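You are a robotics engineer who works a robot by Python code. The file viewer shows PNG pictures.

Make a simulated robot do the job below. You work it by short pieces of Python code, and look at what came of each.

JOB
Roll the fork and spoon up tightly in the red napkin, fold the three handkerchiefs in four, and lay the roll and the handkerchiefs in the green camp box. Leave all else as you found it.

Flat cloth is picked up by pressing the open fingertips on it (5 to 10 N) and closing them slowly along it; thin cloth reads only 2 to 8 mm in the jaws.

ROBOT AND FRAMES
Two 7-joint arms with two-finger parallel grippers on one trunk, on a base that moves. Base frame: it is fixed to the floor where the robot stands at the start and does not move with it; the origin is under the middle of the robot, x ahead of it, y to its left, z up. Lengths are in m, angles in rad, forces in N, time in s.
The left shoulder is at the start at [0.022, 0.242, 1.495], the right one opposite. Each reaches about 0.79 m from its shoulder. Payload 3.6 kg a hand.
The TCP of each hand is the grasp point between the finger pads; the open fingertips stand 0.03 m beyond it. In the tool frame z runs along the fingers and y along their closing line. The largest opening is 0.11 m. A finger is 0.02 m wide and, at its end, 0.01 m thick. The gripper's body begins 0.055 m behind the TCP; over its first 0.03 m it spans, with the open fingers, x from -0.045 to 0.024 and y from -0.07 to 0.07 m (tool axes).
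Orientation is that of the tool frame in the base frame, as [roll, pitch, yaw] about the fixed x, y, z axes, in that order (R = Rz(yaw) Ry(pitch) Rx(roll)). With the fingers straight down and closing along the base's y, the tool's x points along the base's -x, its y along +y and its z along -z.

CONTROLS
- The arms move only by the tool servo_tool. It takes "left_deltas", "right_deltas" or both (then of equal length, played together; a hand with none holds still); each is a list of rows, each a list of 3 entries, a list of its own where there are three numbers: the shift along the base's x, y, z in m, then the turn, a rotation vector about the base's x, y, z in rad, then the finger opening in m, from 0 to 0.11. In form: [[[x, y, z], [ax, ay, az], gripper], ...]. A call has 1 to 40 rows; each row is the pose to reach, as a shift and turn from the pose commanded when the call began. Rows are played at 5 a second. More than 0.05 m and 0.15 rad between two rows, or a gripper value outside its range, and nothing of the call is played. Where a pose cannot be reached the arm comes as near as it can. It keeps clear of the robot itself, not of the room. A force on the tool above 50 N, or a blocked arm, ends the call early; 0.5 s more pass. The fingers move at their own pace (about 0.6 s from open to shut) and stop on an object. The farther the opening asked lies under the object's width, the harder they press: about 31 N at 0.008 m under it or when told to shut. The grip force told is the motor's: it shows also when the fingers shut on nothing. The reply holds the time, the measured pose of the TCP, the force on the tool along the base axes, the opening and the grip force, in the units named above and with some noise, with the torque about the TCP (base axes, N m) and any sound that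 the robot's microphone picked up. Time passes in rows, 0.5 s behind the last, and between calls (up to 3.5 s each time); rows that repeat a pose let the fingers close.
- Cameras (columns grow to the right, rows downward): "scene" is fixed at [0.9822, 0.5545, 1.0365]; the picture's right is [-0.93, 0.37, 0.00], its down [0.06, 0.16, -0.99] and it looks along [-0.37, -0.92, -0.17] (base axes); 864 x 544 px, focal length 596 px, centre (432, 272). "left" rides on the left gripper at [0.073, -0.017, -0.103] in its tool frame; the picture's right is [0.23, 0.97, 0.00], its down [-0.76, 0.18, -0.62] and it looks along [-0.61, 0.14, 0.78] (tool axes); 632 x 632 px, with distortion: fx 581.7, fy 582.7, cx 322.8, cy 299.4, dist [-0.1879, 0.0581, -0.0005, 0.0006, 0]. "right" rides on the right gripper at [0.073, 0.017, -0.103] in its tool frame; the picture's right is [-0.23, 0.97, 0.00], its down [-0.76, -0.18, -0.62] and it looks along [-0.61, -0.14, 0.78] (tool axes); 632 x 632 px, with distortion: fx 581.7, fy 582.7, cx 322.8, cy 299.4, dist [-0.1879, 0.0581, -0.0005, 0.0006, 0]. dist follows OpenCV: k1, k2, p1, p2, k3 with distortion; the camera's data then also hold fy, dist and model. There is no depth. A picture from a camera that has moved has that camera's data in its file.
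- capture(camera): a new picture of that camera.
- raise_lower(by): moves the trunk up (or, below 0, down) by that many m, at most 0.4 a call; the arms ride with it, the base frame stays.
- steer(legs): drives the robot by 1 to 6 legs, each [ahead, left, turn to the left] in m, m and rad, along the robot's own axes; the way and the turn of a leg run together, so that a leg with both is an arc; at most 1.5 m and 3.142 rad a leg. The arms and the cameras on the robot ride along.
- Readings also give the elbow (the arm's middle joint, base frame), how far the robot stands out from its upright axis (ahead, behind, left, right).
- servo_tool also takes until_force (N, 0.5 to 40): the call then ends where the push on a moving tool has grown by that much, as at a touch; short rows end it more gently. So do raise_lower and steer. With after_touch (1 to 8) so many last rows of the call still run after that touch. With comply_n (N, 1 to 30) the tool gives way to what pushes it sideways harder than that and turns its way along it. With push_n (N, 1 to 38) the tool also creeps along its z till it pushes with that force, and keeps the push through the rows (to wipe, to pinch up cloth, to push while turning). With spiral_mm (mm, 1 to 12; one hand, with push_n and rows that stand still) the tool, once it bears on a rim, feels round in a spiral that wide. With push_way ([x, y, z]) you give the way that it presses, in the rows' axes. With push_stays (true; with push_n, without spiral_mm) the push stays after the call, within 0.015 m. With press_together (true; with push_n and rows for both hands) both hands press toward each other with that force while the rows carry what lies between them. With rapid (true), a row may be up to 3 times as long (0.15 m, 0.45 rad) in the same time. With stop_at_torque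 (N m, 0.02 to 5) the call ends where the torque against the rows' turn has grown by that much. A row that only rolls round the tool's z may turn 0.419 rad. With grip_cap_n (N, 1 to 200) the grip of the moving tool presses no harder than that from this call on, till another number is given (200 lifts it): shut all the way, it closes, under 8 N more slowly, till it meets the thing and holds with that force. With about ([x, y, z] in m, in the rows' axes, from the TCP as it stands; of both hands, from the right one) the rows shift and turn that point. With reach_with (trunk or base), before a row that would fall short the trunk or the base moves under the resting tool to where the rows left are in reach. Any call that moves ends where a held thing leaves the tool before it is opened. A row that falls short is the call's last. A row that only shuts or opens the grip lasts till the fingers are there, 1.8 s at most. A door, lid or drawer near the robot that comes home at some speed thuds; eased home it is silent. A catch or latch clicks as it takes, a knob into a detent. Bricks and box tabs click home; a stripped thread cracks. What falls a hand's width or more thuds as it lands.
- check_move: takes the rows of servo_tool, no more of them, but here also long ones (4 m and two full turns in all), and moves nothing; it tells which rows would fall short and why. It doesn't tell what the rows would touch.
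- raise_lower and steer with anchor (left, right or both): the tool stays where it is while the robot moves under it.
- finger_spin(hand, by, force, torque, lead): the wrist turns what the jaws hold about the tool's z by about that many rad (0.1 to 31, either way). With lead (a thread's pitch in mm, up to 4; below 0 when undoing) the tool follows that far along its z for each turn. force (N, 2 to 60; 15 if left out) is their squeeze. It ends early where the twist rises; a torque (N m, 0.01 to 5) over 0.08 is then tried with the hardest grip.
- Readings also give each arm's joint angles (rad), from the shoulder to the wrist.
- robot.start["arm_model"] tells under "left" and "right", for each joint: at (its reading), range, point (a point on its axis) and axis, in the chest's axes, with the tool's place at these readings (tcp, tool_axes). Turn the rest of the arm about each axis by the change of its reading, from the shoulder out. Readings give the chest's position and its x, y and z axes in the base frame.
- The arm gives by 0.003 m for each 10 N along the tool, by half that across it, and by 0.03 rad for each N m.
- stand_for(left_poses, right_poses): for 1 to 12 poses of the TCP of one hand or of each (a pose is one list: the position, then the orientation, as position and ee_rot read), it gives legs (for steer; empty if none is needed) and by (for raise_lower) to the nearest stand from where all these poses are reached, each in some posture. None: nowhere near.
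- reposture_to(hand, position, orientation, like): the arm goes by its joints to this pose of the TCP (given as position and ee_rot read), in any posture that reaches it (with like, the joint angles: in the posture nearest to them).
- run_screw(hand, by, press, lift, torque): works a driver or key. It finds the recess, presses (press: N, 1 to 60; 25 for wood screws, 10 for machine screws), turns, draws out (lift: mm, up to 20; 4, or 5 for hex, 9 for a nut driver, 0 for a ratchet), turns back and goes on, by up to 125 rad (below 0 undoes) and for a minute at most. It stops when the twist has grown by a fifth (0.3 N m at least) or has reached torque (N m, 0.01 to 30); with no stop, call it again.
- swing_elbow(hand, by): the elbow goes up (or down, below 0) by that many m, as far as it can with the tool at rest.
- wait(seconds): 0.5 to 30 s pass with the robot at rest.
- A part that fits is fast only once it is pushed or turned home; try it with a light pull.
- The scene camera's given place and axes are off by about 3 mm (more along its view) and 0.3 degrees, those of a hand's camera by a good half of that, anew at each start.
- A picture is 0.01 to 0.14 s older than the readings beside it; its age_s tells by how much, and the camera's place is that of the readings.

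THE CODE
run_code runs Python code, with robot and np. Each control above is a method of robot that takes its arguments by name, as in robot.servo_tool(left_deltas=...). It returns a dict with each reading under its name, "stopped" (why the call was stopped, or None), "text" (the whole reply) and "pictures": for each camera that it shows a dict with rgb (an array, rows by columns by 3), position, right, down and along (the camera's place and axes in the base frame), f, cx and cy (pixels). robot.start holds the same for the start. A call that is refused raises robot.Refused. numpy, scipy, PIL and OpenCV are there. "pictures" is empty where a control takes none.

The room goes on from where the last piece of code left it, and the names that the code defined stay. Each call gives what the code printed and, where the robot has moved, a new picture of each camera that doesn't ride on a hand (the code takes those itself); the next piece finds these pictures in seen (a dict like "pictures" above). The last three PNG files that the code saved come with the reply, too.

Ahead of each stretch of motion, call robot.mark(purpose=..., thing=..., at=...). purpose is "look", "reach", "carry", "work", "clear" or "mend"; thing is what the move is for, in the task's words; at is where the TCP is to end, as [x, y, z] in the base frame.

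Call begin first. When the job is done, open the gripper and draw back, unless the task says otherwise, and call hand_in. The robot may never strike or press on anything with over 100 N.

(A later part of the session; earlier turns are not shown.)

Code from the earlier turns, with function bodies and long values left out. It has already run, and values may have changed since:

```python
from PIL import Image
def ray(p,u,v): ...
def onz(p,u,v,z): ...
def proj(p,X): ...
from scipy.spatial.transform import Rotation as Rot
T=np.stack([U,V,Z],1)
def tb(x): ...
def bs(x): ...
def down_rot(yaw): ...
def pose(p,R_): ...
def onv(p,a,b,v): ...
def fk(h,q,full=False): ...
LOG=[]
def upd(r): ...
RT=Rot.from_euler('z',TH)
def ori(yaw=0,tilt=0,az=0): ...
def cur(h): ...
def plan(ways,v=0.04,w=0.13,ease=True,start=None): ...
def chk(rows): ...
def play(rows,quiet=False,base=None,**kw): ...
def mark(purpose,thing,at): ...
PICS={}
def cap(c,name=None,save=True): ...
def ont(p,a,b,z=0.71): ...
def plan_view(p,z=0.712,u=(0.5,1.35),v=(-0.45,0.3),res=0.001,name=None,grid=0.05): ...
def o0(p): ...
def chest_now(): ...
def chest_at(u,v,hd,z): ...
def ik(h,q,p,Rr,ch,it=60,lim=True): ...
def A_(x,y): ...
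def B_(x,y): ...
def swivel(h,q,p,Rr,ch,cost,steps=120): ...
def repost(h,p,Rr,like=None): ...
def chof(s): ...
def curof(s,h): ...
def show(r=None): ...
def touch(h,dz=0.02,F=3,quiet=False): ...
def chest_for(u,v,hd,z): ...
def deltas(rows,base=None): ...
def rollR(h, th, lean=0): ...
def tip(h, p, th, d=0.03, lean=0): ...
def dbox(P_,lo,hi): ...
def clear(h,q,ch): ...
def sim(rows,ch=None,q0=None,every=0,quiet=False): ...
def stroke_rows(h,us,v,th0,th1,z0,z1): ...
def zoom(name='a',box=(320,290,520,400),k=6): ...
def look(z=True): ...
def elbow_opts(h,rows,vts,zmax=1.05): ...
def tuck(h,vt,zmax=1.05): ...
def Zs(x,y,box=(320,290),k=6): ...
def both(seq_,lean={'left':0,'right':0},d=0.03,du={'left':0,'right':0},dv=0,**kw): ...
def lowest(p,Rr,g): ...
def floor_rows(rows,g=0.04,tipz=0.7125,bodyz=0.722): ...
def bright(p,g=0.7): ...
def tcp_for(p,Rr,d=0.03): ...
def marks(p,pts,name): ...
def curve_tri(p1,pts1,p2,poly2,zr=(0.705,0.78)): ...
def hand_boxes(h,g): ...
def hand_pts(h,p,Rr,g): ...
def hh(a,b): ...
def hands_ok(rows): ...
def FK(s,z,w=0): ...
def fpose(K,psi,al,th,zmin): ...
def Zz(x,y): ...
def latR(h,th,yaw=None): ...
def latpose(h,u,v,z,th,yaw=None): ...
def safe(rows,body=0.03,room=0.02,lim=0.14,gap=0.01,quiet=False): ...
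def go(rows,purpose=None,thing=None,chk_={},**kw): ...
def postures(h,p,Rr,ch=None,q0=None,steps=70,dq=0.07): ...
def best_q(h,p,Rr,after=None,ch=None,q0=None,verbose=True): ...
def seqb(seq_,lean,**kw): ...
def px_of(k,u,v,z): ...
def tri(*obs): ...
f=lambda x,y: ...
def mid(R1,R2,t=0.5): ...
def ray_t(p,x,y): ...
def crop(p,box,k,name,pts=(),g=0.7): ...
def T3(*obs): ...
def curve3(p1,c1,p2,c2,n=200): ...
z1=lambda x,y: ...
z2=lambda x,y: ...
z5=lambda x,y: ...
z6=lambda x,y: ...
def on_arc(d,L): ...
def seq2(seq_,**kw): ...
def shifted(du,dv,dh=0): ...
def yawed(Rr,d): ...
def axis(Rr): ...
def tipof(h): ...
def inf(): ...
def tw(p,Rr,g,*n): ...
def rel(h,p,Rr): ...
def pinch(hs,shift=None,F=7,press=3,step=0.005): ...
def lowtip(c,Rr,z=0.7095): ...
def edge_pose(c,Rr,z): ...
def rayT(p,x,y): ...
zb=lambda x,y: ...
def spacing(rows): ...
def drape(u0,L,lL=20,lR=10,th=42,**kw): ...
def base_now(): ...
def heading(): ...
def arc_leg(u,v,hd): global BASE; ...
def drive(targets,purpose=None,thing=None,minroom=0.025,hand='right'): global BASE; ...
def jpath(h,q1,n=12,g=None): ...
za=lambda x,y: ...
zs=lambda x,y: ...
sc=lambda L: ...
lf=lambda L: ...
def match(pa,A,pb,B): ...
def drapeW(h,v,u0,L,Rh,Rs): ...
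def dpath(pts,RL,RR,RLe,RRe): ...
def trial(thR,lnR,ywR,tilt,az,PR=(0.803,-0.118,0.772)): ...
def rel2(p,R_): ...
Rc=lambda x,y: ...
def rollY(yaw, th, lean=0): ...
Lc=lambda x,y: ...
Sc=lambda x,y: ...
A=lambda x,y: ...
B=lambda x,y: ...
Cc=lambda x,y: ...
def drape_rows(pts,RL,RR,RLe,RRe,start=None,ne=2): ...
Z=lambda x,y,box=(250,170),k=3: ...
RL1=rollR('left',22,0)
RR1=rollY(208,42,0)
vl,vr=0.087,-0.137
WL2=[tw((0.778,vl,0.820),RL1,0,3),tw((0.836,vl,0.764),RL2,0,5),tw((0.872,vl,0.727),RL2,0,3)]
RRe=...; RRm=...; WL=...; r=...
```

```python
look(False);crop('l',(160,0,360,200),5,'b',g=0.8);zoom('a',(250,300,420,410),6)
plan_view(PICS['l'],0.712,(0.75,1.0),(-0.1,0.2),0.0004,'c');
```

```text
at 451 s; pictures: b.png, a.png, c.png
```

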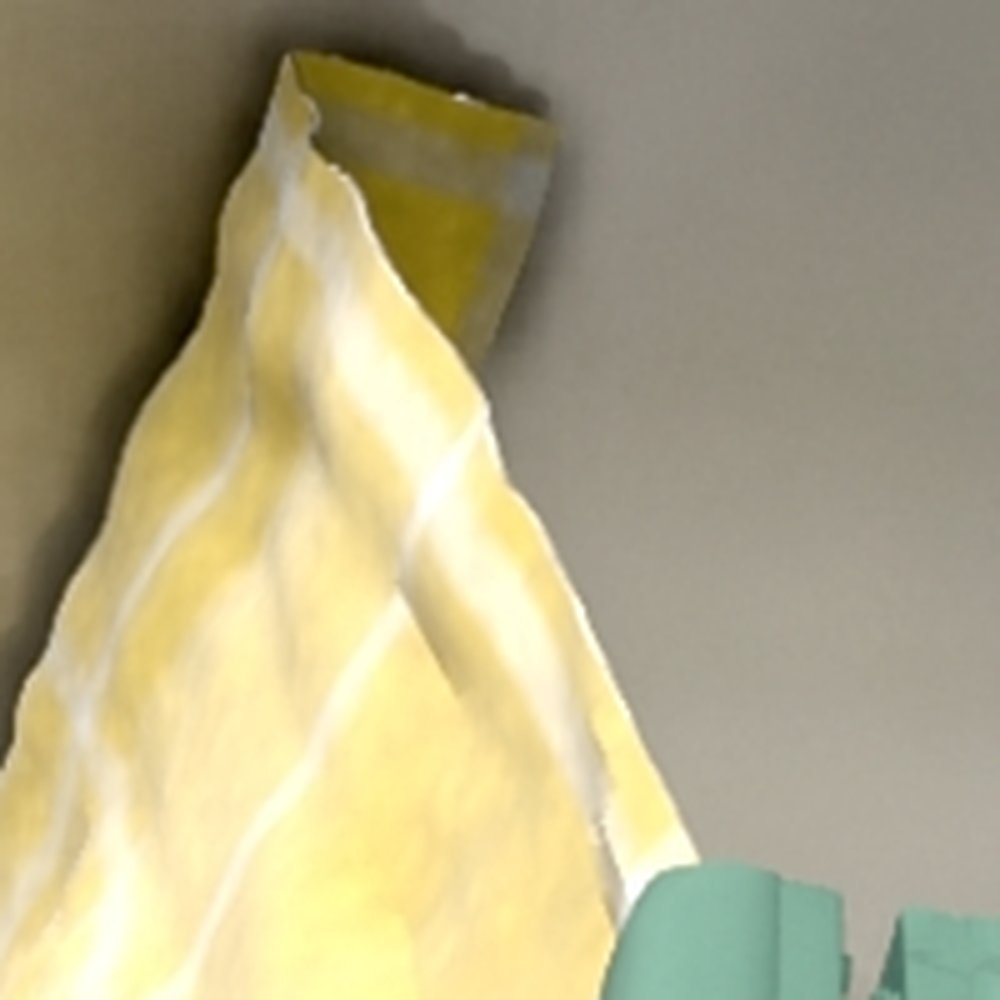

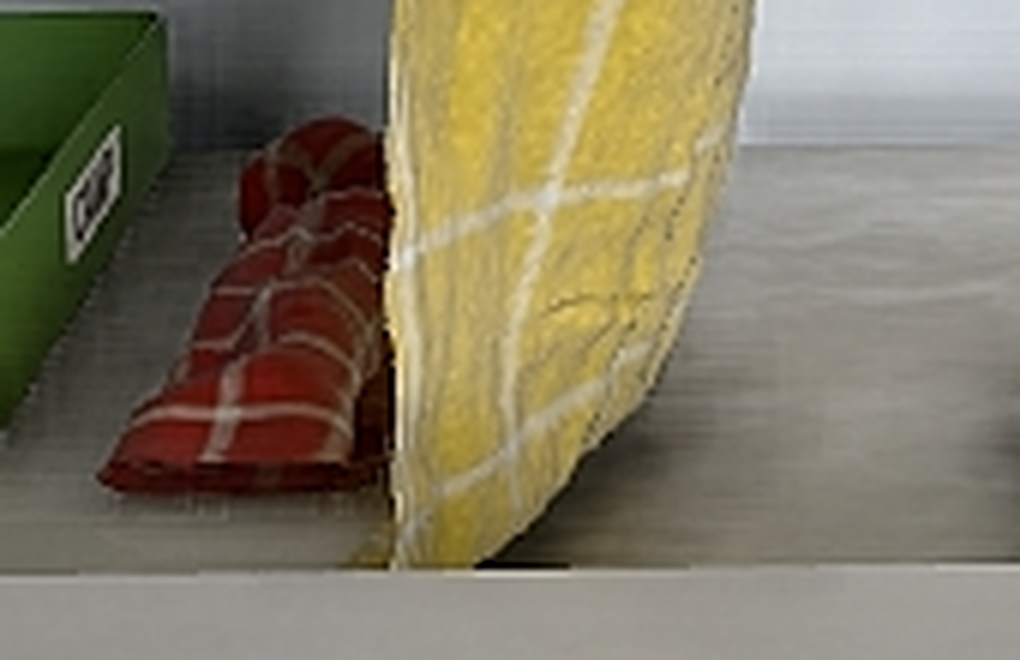

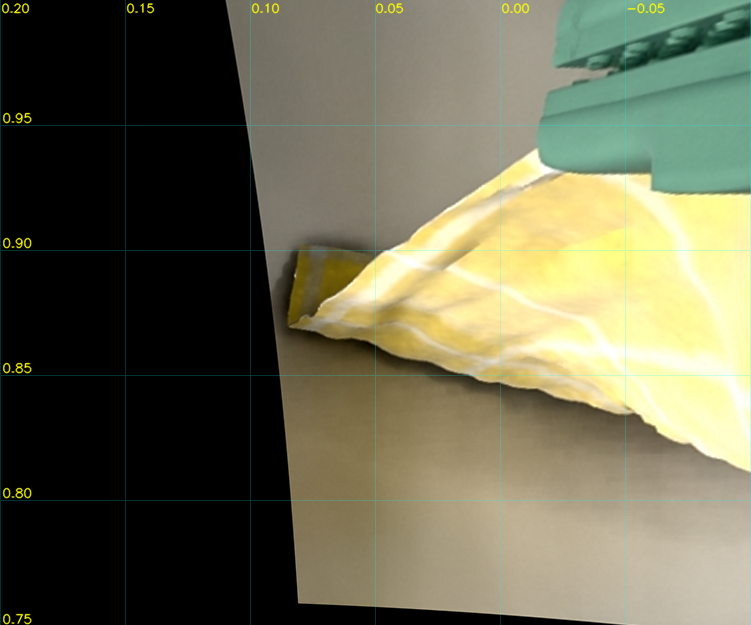

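```python
WL=[tw((0.800,vl,0.885),RL1,0,4),tw((0.762,vl,0.848),RL1,0,4),tw((0.775,vl,0.815),RL1,0,3)]
WR=[tw((0.785,vr,0.872),RR1,0,4),tw((0.762,vr,0.835),RRm,0,4),tw((0.778,vr,0.805),RRe,0,3)]
rows=plan({'left':WL,'right':WR});print(spacing(rows))
r=go(rows,'work','yellow handkerchief: lay the lower half on the table')
look();zoom('a',(250,260,500,410),4)
```

```text
[0.226, 0.226, 0.225, 0.225, 0.225, 0.224, 0.224, 0.224, 0.224, 0.224, 0.224]
left q [ 0.73  0.36 -1.03  1.8   1.01 -1.92  0.04] err 0.0000 elbow [0.528 0.322 0.979] room 0.120 body 0.150 limit 0.60
right q [ 0.23  0.1  -0.43  1.93  0.51 -1.89 -2.49] err 0.0002 elbow [ 0.436 -0.274  0.911] room 0.041 body 0.078 limit 0.38
hands gap 0.100 (row 9), lowest body z 0.855, room 0.125
  >> left joints allow a turn about the tool's z of: [3.316, -2.443]
  >> right joints allow a turn about the tool's z of: [0.524, -1.92]
l [0.764  0.0868 0.8435] z [ 0.37 -0.   -0.93] x [ 0.  1. -0.] w 0.0015 g 31.1 F [-0.1  0.1  0.8] elb [0.529 0.322 0.981] q [ 0.73  0.37 -1.03  1.8   1.02 -1.92  0.04]
r [ 0.7638 -0.1373  0.8319] z [ 0.47 -0.   -0.88] x [0.8  0.42 0.42] w 0.0015 g 30.8 F [ 0.2  0.6 -0.3] elb [ 0.436 -0.274  0.911] q [ 0.23  0.1  -0.44  1.93  0.51 -1.9  -2.48]
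t 453.7 base [ 0.298 -0.022] 3.0 chest [ 0.342 -0.018  1.22 ] cx [ 0.991  0.052 -0.12 ]
at 454 s; pictures: scene, l.png, r.png, a.png
```

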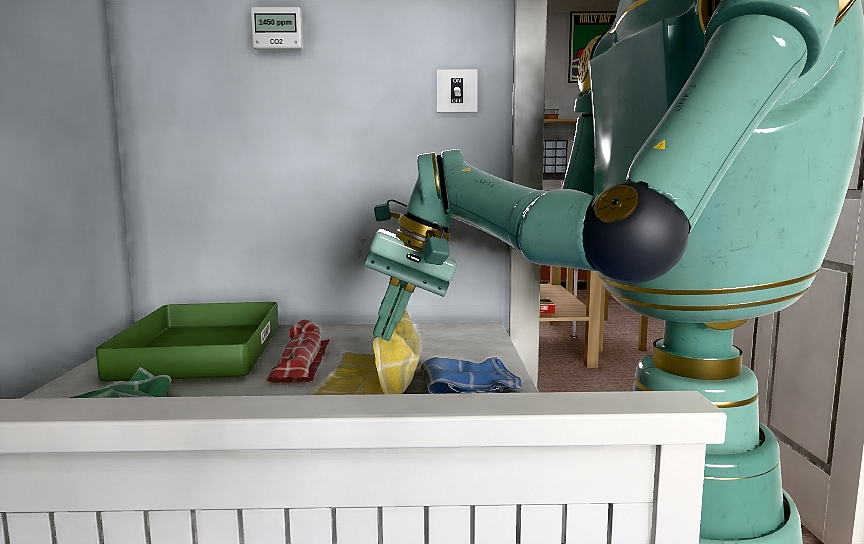

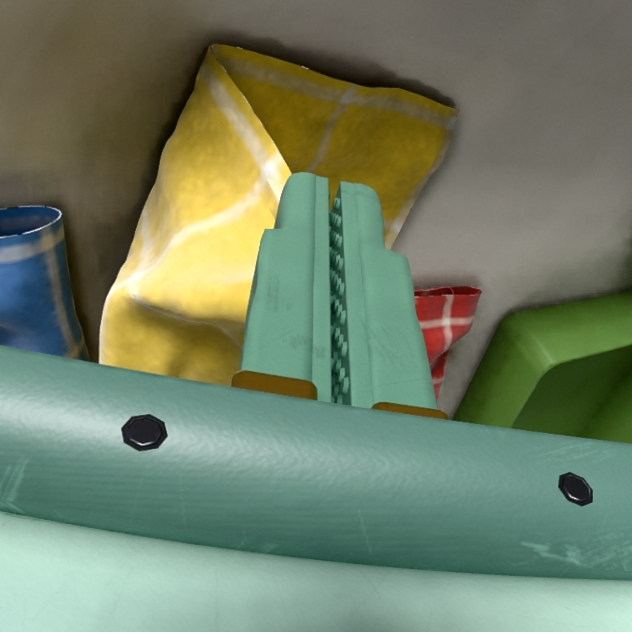

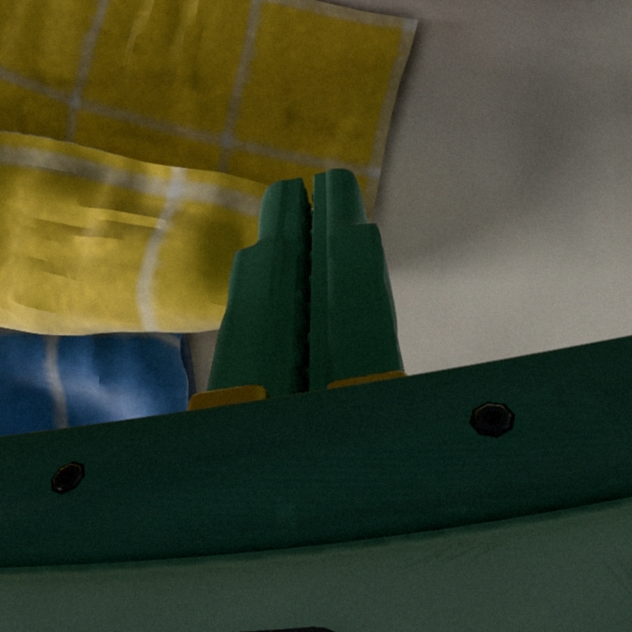

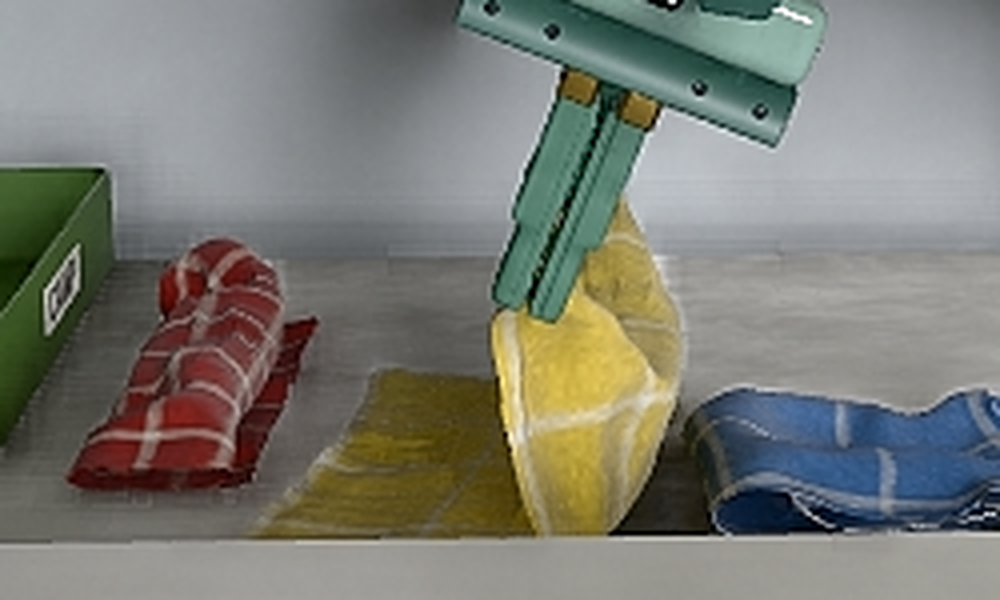

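```python
print('BL',ont(PICS['l'],457,110),'left hem near',ont(PICS['l'],214,44),'far hem',ont(PICS['l'],392,248))
print('BR',ont(PICS['r'],417,19),'hem',ont(PICS['r'],377,205),ont(PICS['r'],300,0))
print('stripes L',ont(PICS['l'],352,85),' R',ont(PICS['r'],382,175),ont(PICS['r'],227,141),ont(PICS['r'],76,102))
a=plan_view(PICS['l'],0.711,(0.68,0.95),(-0.22,0.15),0.0005);b=plan_view(bright(PICS['r'],0.6),0.711,(0.68,0.95),(-0.22,0.15),0.0005)
Image.fromarray(np.vstack([a,b])).save('a.png')
```

```text
BL [0.8931 0.0771 0.71  ] left hem near [0.7689 0.0952 0.71  ] far hem [ 0.8838 -0.0067  0.71  ]
BR [ 0.8627 -0.1731  0.71  ] hem [ 0.7823 -0.1708  0.71  ] [ 0.8599 -0.1236  0.71  ]
stripes L [0.8324 0.0836 0.71  ]  R [ 0.7952 -0.1705  0.71  ] [ 0.7974 -0.1041  0.71  ] [ 0.8034 -0.0396  0.71  ]
at 454 s; pictures: a.png
```

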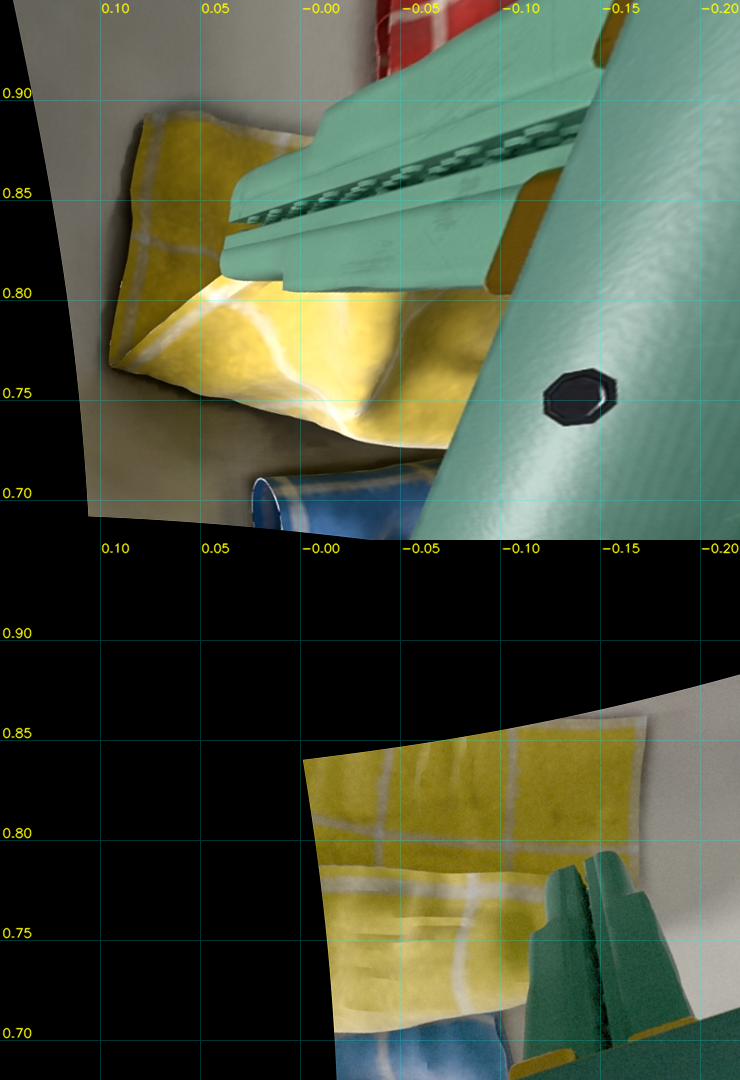

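```python
RL2=rollR('left',14,0)
WL=[tw((0.812,0.084,0.810),RL1,0,2),tw((0.850,0.080,0.784),mid(RL1,RL2),0,3),tw((0.873,0.077,0.750),RL2,0,3),tw((0.880,0.076,0.727),RL2,0,2)]
WR=[tw((0.798,-0.139,0.802),RRe,0,2),tw((0.832,-0.141,0.780),RRe,0,3),tw((0.855,-0.143,0.750),RRe,0,3),tw((0.862,-0.143,0.728),RRe,0,2)]
rows=plan({'left':WL,'right':WR});print(spacing(rows))
r=go(rows,'work','yellow handkerchief: first fold')
look();zoom('a',(250,300,500,410),4)
```

```text
[0.224, 0.224, 0.223, 0.222, 0.222, 0.221, 0.221, 0.221, 0.22, 0.22]
left q [ 0.95  0.04 -1.05  0.84  0.97 -1.4  -0.5 ] err 0.0000 elbow [0.59  0.224 1.018] room 0.125 body 0.114 limit 0.44
right q [ 0.46  0.13 -0.51  1.39  0.44 -1.43 -2.61] err 0.0000 elbow [ 0.504 -0.28   0.933] room 0.052 body 0.080 limit 0.39
hands gap 0.098 (row 9), lowest body z 0.778, room 0.065
  >> left joints allow a turn about the tool's z of: [2.618, -3.84]
  >> right joints allow a turn about the tool's z of: [1.222, -1.571]
l [0.8724 0.0764 0.756 ] z [ 0.24  0.   -0.97] x [-0.  1. -0.] w 0.0015 g 31.0 F [0.2 0.2 0.2] elb [0.59  0.225 1.017] q [ 0.95  0.04 -1.05  0.84  0.97 -1.4  -0.49]
r [ 0.8486 -0.1436  0.7543] z [ 0.47  0.   -0.88] x [0.8  0.42 0.43] w 0.0015 g 30.7 F [0.4 0.1 0.1] elb [ 0.504 -0.28   0.933] q [ 0.46  0.13 -0.5   1.39  0.44 -1.43 -2.62]
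t 456.6 base [ 0.298 -0.022] 3.0 chest [ 0.342 -0.018  1.22 ] cx [ 0.991  0.052 -0.12 ]
at 457 s; pictures: scene, l.png, r.png, a.png
```

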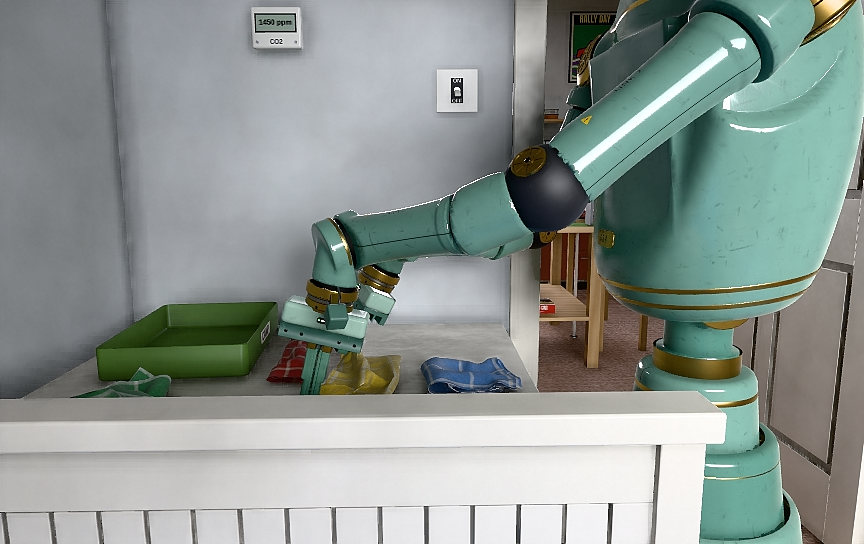

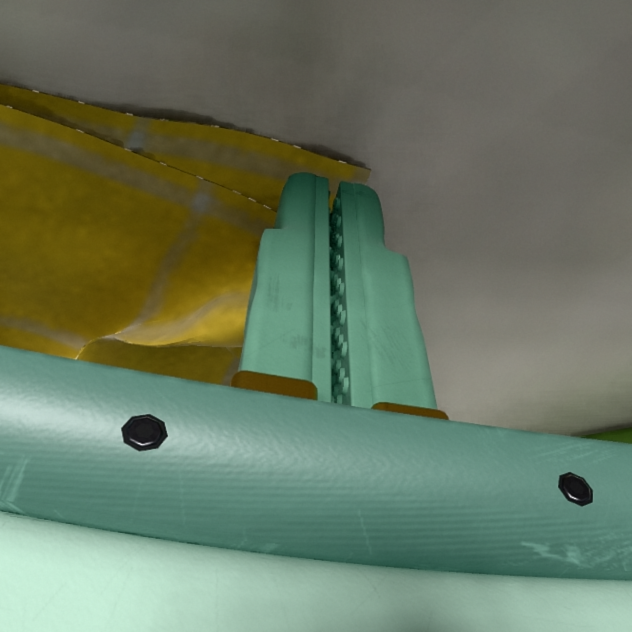

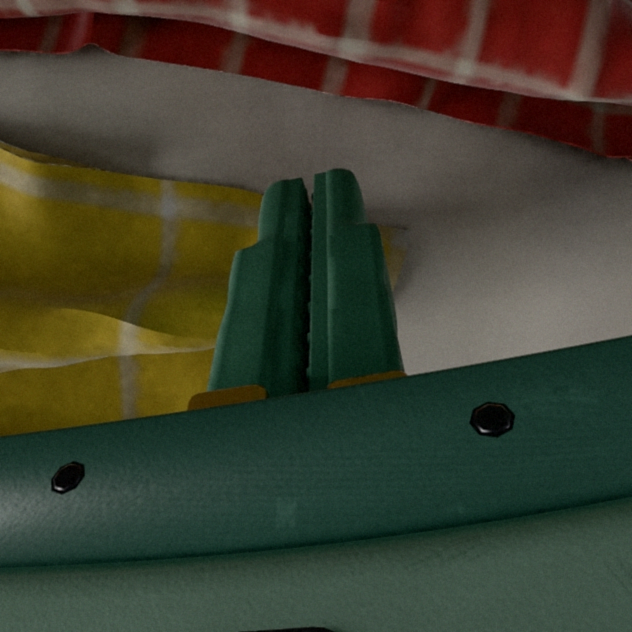

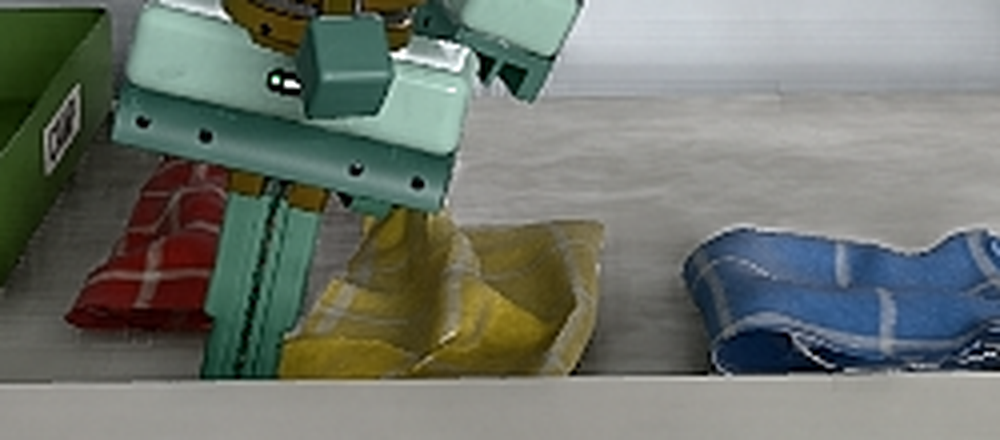

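```python
a=plan_view(bright(PICS['l'],0.6),0.712,(0.76,0.93),(-0.02,0.13),0.00025,grid=0.02);b=plan_view(bright(PICS['r'],0.5),0.712,(0.76,0.93),(-0.21,-0.03),0.00025,grid=0.02)
Image.fromarray(np.hstack([a,b])).save('a.png')
crop('l',(0,60,420,400),2.5,'b',g=0.55);crop('r',(0,110,440,440),2.5,'c',g=0.45);
```

```text
at 457 s; pictures: a.png, b.png, c.png
```

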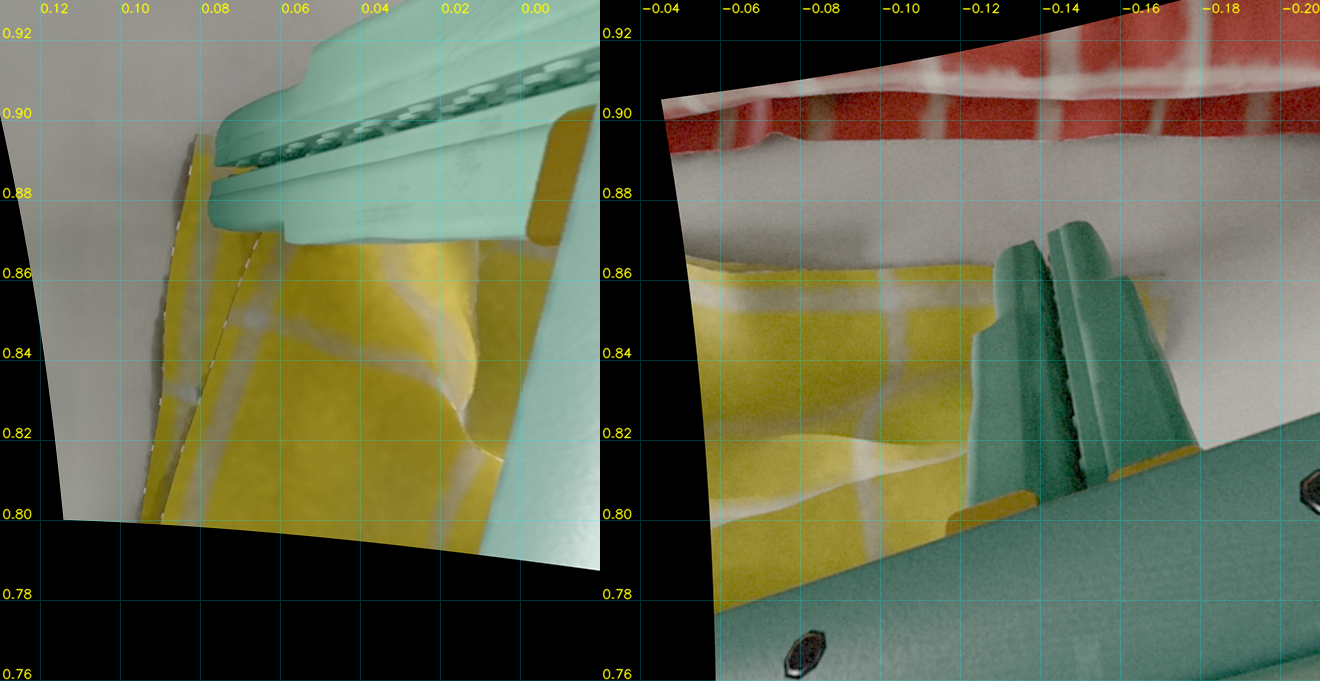

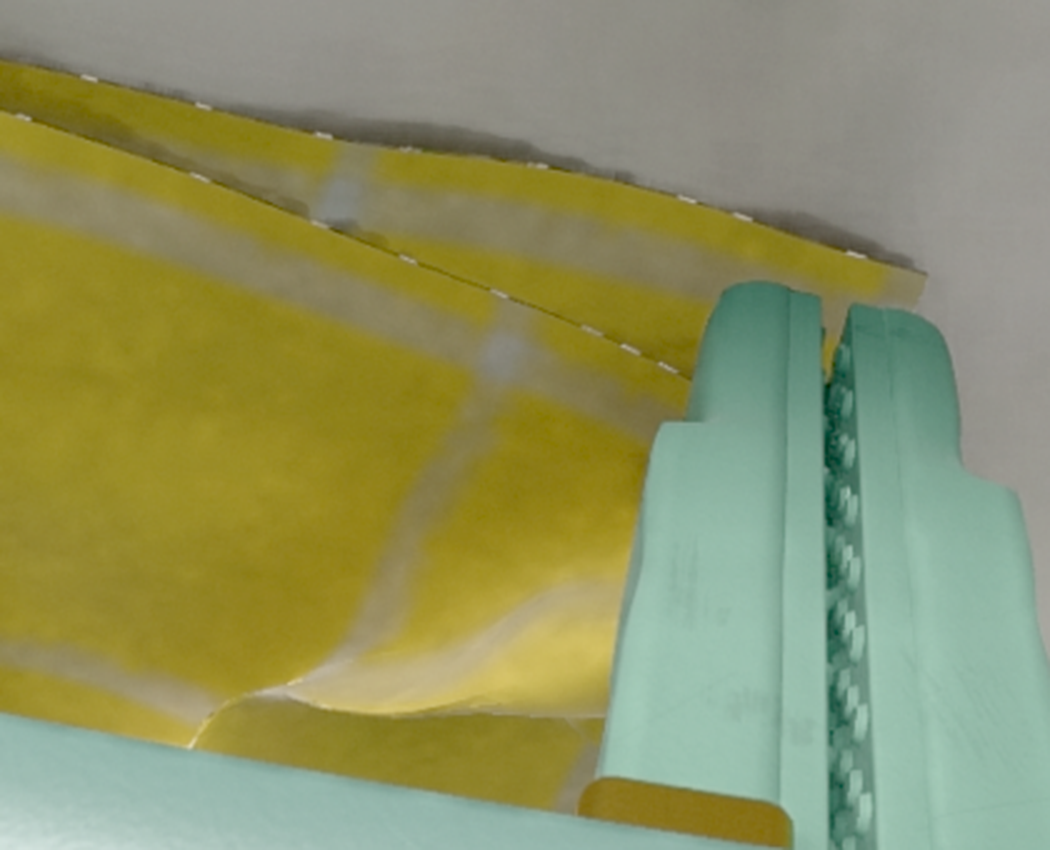

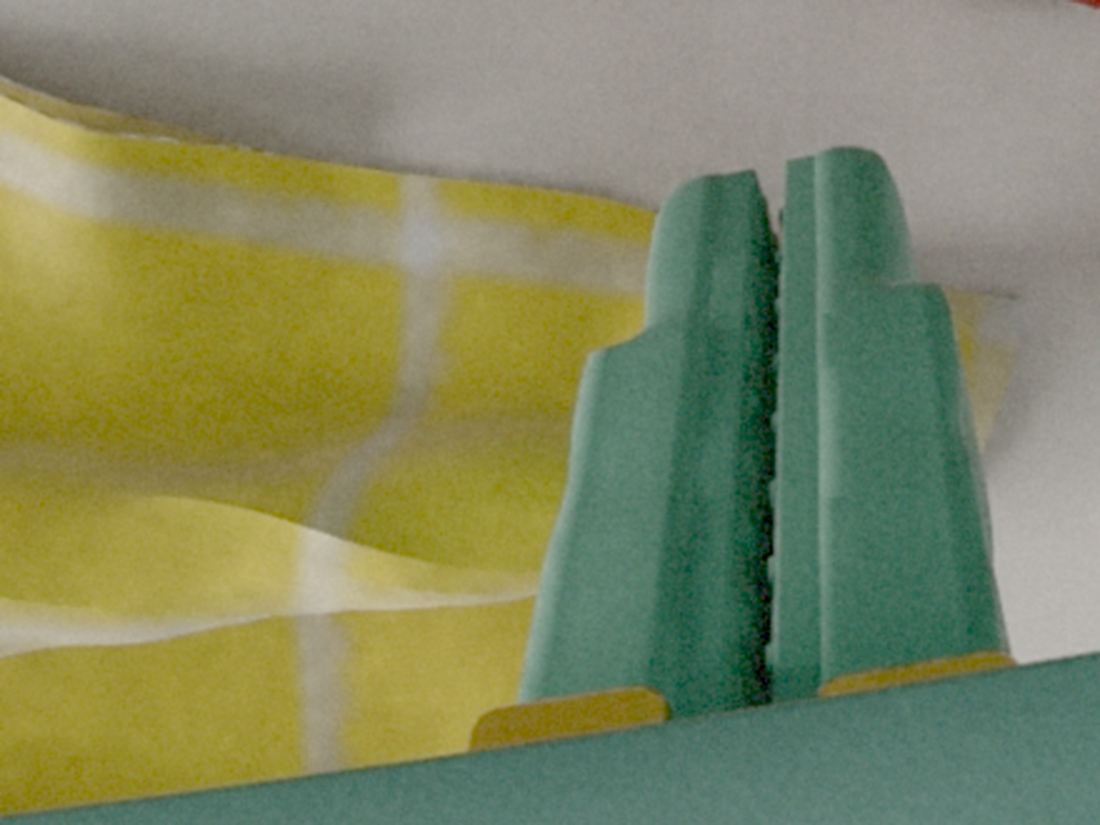

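```python
def logs(t0,t1):
    for L in LOG:
        if 'right_position' in L and t0<=L['t']<=t1:
            Rr=RT.inv()*Rot.from_euler('xyz',L['right_ee_rot']);M=Rr.as_matrix();Rl=RT.inv()*Rot.from_euler('xyz',L['left_ee_rot']);Ml=Rl.as_matrix()
            f=lambda a,n=2:' '.join('%.*f'%(n,x) for x in a)
            print(L['t'],'R',f(np.array(L['right_position'])@T+0.03*M[:,2],3),'z',f(M[:,2]),'x',f(M[:,0]),L['right_width'],'| L',f(np.array(L['left_position'])@T+0.03*Ml[:,2],3),'z',f(Ml[:,2]),'x',f(Ml[:,0]),L['left_width'])
logs(165,290)
print([k for k in PICS if k.startswith('b')])
```

```text
165.2 R 0.781 0.096 0.783 z 0.55 0.38 -0.74 x 0.57 -0.82 0.00 0.0372 | L 0.685 0.211 0.829 z -0.00 0.00 -1.00 x -0.98 -0.21 0.00 0.0287
172.6 R 0.802 0.123 0.744 z 0.55 0.38 -0.74 x 0.57 -0.82 0.00 0.002 | L 0.685 0.210 0.829 z -0.00 0.00 -1.00 x -0.98 -0.21 0.00 0.0287
174.3 R 0.795 0.064 0.830 z 0.60 0.22 -0.77 x 0.34 -0.94 0.00 0.002 | L 0.685 0.210 0.829 z -0.00 0.00 -1.00 x -0.98 -0.21 0.00 0.0287
176.9 R 0.785 -0.074 0.780 z 0.44 0.06 -0.90 x 0.14 -0.99 -0.00 0.0022 | L 0.770 0.095 0.801 z 0.00 -0.00 -1.00 x -0.64 0.77 -0.00 0.0287
179.3 R 0.800 -0.060 0.945 z 0.61 0.06 -0.79 x 0.09 -1.00 -0.00 0.0022 | L 0.795 0.070 0.850 z 0.11 -0.75 -0.66 x 0.13 0.67 -0.73 0.0348
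181.4 R 0.800 -0.060 0.945 z 0.61 0.06 -0.79 x 0.09 -1.00 -0.00 0.0022 | L 0.802 0.030 0.818 z 0.07 -0.86 -0.50 x 0.12 0.50 -0.86 0.0348
182.9 R 0.800 -0.060 0.945 z 0.61 0.06 -0.79 x 0.09 -1.00 -0.00 0.0022 | L 0.818 -0.039 0.800 z 0.02 -0.88 -0.47 x 0.04 0.47 -0.88 0.0238
183.6 R 0.800 -0.060 0.945 z 0.61 0.06 -0.79 x 0.09 -1.00 -0.00 0.0022 | L 0.819 -0.044 0.800 z 0.02 -0.88 -0.47 x 0.04 0.47 -0.88 0.0003
185.8 R 0.800 -0.060 0.945 z 0.61 0.06 -0.79 x 0.09 -1.00 -0.00 0.0022 | L 0.800 0.051 0.925 z 0.42 -0.47 -0.78 x 0.22 0.88 -0.41 0.0003
190.1 R 0.800 -0.124 0.936 z 0.68 0.01 -0.73 x 0.01 -1.00 -0.00 0.0026 | L 0.800 0.050 0.925 z 0.42 -0.47 -0.78 x 0.22 0.88 -0.42 0.0003
192.7 R 0.801 -0.148 0.934 z 0.68 -0.00 -0.73 x -0.00 -1.00 0.00 0.0026 | L 0.800 0.050 0.925 z 0.42 -0.47 -0.78 x 0.22 0.88 -0.42 0.0003
195.7 R 0.800 -0.148 0.935 z 0.68 -0.01 -0.73 x -0.01 -1.00 0.00 0.002 | L 0.863 0.021 0.805 z 0.38 -0.64 -0.67 x 0.32 0.77 -0.55 0.0003
198.0 R 0.815 -0.148 0.985 z 0.67 -0.00 -0.74 x -0.00 -1.00 0.00 0.0017 | L 0.815 0.089 0.985 z 0.62 -0.26 -0.74 x 0.17 0.97 -0.19 0.0003
200.1 R 0.750 -0.140 0.985 z 0.67 0.00 -0.74 x -0.00 -1.00 -0.00 0.0017 | L 0.751 0.098 0.986 z 0.62 -0.26 -0.74 x 0.17 0.97 -0.19 0.0003
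205.3 R 0.790 -0.140 0.765 z 0.68 0.17 -0.71 x 0.12 -0.98 -0.12 0.0017 | L 0.790 0.097 0.765 z 0.67 -0.26 -0.70 x 0.18 0.97 -0.19 0.0003
207.1 R 0.781 -0.170 0.726 z 0.68 0.06 -0.74 x -0.02 -1.00 -0.09 0.0017 | L 0.745 0.064 0.725 z 0.73 -0.02 -0.68 x -0.06 0.99 -0.09 0.0003
212.0 R 0.770 -0.210 0.799 z 0.53 -0.06 -0.85 x -0.11 -0.99 -0.00 0.0209 | L 0.786 -0.030 0.841 z 0.47 -0.00 -0.88 x 0.88 0.10 0.47 0.0496
213.8 R 0.770 -0.210 0.799 z 0.53 -0.06 -0.85 x -0.11 -0.99 -0.00 0.0209 | L 0.808 -0.064 0.720 z 0.45 -0.00 -0.89 x 0.89 0.02 0.45 0.0417
222.7 R 0.770 -0.210 0.799 z 0.53 -0.06 -0.84 x -0.11 -0.99 -0.00 0.0209 | L 0.808 -0.063 0.714 z 0.46 0.01 -0.89 x 0.89 0.02 0.46 0.0019
224.3 R 0.770 -0.210 0.799 z 0.53 -0.06 -0.85 x -0.11 -0.99 -0.00 0.0209 | L 0.808 -0.065 0.714 z 0.45 0.00 -0.89 x 0.89 0.02 0.45 0.0479
228.6 R 0.835 0.057 0.780 z 0.54 0.09 -0.84 x 0.82 0.15 0.55 0.0338 | L 0.681 0.172 0.848 z 0.25 -0.26 -0.93 x 0.07 0.97 -0.25 0.0449
230.0 R 0.850 0.066 0.719 z 0.55 0.10 -0.83 x 0.82 0.14 0.56 0.0309 | L 0.680 0.172 0.848 z 0.25 -0.25 -0.93 x 0.06 0.97 -0.25 0.0449
232.0 R 0.853 0.057 0.714 z 0.56 0.10 -0.82 x 0.81 0.14 0.57 0.0024 | L 0.680 0.172 0.848 z 0.26 -0.25 -0.93 x 0.06 0.97 -0.25 0.0449
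234.7 R 0.784 -0.002 0.857 z 0.55 0.06 -0.83 x 0.40 -0.89 0.21 0.0022 | L 0.750 0.144 0.826 z 0.10 -0.67 -0.73 x 0.09 0.74 -0.67 0.0449
236.3 R 0.784 -0.002 0.857 z 0.55 0.05 -0.83 x 0.41 -0.89 0.21 0.0022 | L 0.775 0.090 0.839 z -0.14 -0.75 -0.65 x 0.12 0.63 -0.76 0.0449
237.8 R 0.789 -0.002 0.857 z 0.37 0.41 -0.83 x 0.90 -0.39 0.21 0.0024 | L 0.775 0.090 0.839 z -0.13 -0.75 -0.65 x 0.12 0.64 -0.76 0.0449
239.9 R 0.789 -0.002 0.857 z 0.37 0.41 -0.83 x 0.90 -0.39 0.21 0.0024 | L 0.753 0.032 0.800 z -0.13 -0.76 -0.64 x 0.11 0.63 -0.77 0.0418
241.3 R 0.789 -0.002 0.857 z 0.37 0.41 -0.83 x 0.90 -0.39 0.21 0.0024 | L 0.753 0.029 0.798 z -0.13 -0.75 -0.64 x 0.11 0.63 -0.76 0.0022
243.9 R 0.790 -0.101 0.975 z 0.66 0.18 -0.73 x 0.12 -0.98 -0.13 0.002 | L 0.790 -0.003 0.976 z 0.60 -0.34 -0.72 x 0.22 0.94 -0.26 0.0022
246.5 R 0.595 -0.100 0.975 z 0.67 0.17 -0.73 x 0.12 -0.99 -0.13 0.002 | L 0.595 -0.002 0.976 z 0.60 -0.34 -0.72 x 0.22 0.94 -0.26 0.0022
251.1 R 0.637 -0.100 0.762 z 0.68 0.17 -0.71 x 0.12 -0.99 -0.12 0.002 | L 0.638 -0.003 0.762 z 0.67 -0.24 -0.70 x 0.17 0.97 -0.18 0.0022
252.7 R 0.629 -0.103 0.727 z 0.68 0.21 -0.70 x 0.21 -0.97 -0.08 0.002 | L 0.603 -0.011 0.727 z 0.71 -0.15 -0.69 x 0.04 0.98 -0.17 0.0022
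256.6 R 0.630 -0.185 0.880 z 0.42 0.01 -0.91 x 0.89 -0.17 0.42 0.0282 | L 0.550 0.100 0.920 z 0.50 -0.17 -0.85 x 0.08 0.99 -0.15 0.0401
260.4 R 0.903 0.013 0.880 z 0.40 0.15 -0.91 x 0.90 0.14 0.42 0.0282 | L 0.730 0.252 0.920 z 0.52 0.01 -0.85 x -0.26 0.95 -0.15 0.0401
261.7 R 0.987 -0.016 0.776 z 0.40 0.03 -0.92 x 0.91 0.09 0.40 0.0282 | L 0.730 0.253 0.921 z 0.52 0.01 -0.85 x -0.26 0.95 -0.15 0.0401
263.1 R 0.998 -0.015 0.717 z 0.41 0.04 -0.91 x 0.91 0.07 0.41 0.0282 | L 0.730 0.252 0.920 z 0.52 0.01 -0.85 x -0.26 0.95 -0.15 0.0401
265.4 R 0.998 -0.011 0.713 z 0.41 0.04 -0.91 x 0.91 0.07 0.42 0.0019 | L 0.730 0.253 0.921 z 0.52 0.01 -0.85 x -0.26 0.95 -0.15 0.0401
268.7 R 0.890 0.115 1.057 z 0.74 0.27 -0.62 x 0.34 -0.94 -0.00 0.0019 | L 0.730 0.253 0.921 z 0.52 0.01 -0.85 x -0.26 0.95 -0.15 0.0401
270.9 R 0.809 -0.091 1.056 z 0.79 -0.00 -0.62 x -0.00 -1.00 0.00 0.0019 | L 0.707 0.094 0.921 z 0.49 -0.17 -0.85 x 0.09 0.98 -0.15 0.0401
276.8 R 0.809 -0.074 1.030 z 0.79 -0.00 -0.62 x -0.00 -1.00 -0.00 0.0019 | L 0.707 0.094 0.921 z 0.49 -0.17 -0.85 x 0.09 0.98 -0.15 0.0401
278.7 R 0.809 -0.075 1.030 z 0.79 -0.00 -0.62 x -0.00 -1.00 -0.00 0.0019 | L 0.723 -0.038 0.844 z 0.70 -0.48 -0.53 x -0.43 0.31 -0.85 0.0401
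280.6 R 0.815 -0.090 1.039 z 0.56 -0.47 -0.68 x -0.64 -0.77 -0.00 0.0019 | L 0.723 -0.039 0.845 z 0.70 -0.48 -0.53 x -0.43 0.31 -0.85 0.0401
285.4 R 0.815 -0.090 1.020 z 0.56 -0.47 -0.68 x -0.64 -0.77 -0.00 0.0019 | L 0.750 -0.040 0.825 z 0.75 -0.48 -0.45 x -0.39 0.23 -0.89 0.0342
288.1 R 0.815 -0.090 1.020 z 0.56 -0.47 -0.68 x -0.64 -0.77 -0.00 0.0019 | L 0.814 -0.064 0.803 z 0.81 -0.36 -0.47 x -0.44 0.16 -0.88 0.0241
289.1 R 0.816 -0.090 1.020 z 0.56 -0.47 -0.68 x -0.64 -0.77 -0.00 0.0019 | L 0.814 -0.065 0.803 z 0.81 -0.36 -0.47 x -0.44 0.16 -0.88 0.0019
['b1', 'b2', 'b3', 'b4', 'b5', 'b5s', 'b6', 'b7', 'blue_l', 'blue_r']
at 457 s; pictures: none, as the robot has not moved
```

```python
WL=[tw((0.868,0.090,0.729),RL2,0,3),tw((0.868,0.090,0.726),RL2,0,1)]
WR=[tw((0.861,-0.145,0.728),RRe,0,3),tw((0.861,-0.145,0.727),RRe,0,1)]
rows=plan({'left':WL,'right':WR});print(spacing(rows))
r=go(rows,'work','yellow handkerchief: first fold')
look(False)
a=plan_view(bright(PICS['l'],0.6),0.712,(0.76,0.93),(-0.02,0.13),0.00025,grid=0.02);b=plan_view(bright(PICS['r'],0.5),0.712,(0.76,0.93),(-0.21,-0.03),0.00025,grid=0.02)
Image.fromarray(np.hstack([a,b])).save('a.png')
```

```text
[0.228, 0.233, 0.235, 0.235]
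left q [ 0.91  0.11 -1.04  0.96  0.98 -1.44 -0.46] err 0.0001 elbow [0.58  0.246 1.008] room 0.137 body 0.119 limit 0.48
right q [ 0.46  0.14 -0.5   1.39  0.44 -1.43 -2.61] err 0.0000 elbow [ 0.502 -0.281  0.933] room 0.051 body 0.100 limit 0.39
hands gap 0.105 (row 0), lowest body z 0.777, room 0.054
  >> left joints allow a turn about the tool's z of: [2.618, -3.84]
  >> right joints allow a turn about the tool's z of: [1.222, -1.571]
l [0.8609 0.09   0.7554] z [ 0.24 -0.   -0.97] x [0.01 1.   0.  ] w 0.0015 g 30.8 F [ 0.1 -0.2  0.1] elb [0.581 0.246 1.008] q [ 0.91  0.11 -1.04  0.96  0.98 -1.44 -0.47]
r [ 0.8461 -0.1442  0.754 ] z [ 0.47  0.   -0.88] x [0.8  0.42 0.43] w 0.0015 g 31.0 F [ 0.4  0.5 -0.1] elb [ 0.501 -0.281  0.933] q [ 0.46  0.14 -0.5   1.4   0.44 -1.43 -2.62]
t 458.0 base [ 0.298 -0.022] 3.0 chest [ 0.342 -0.018  1.22 ] cx [ 0.991  0.052 -0.12 ]
at 458 s; pictures: scene, l.png, r.png, a.png
```

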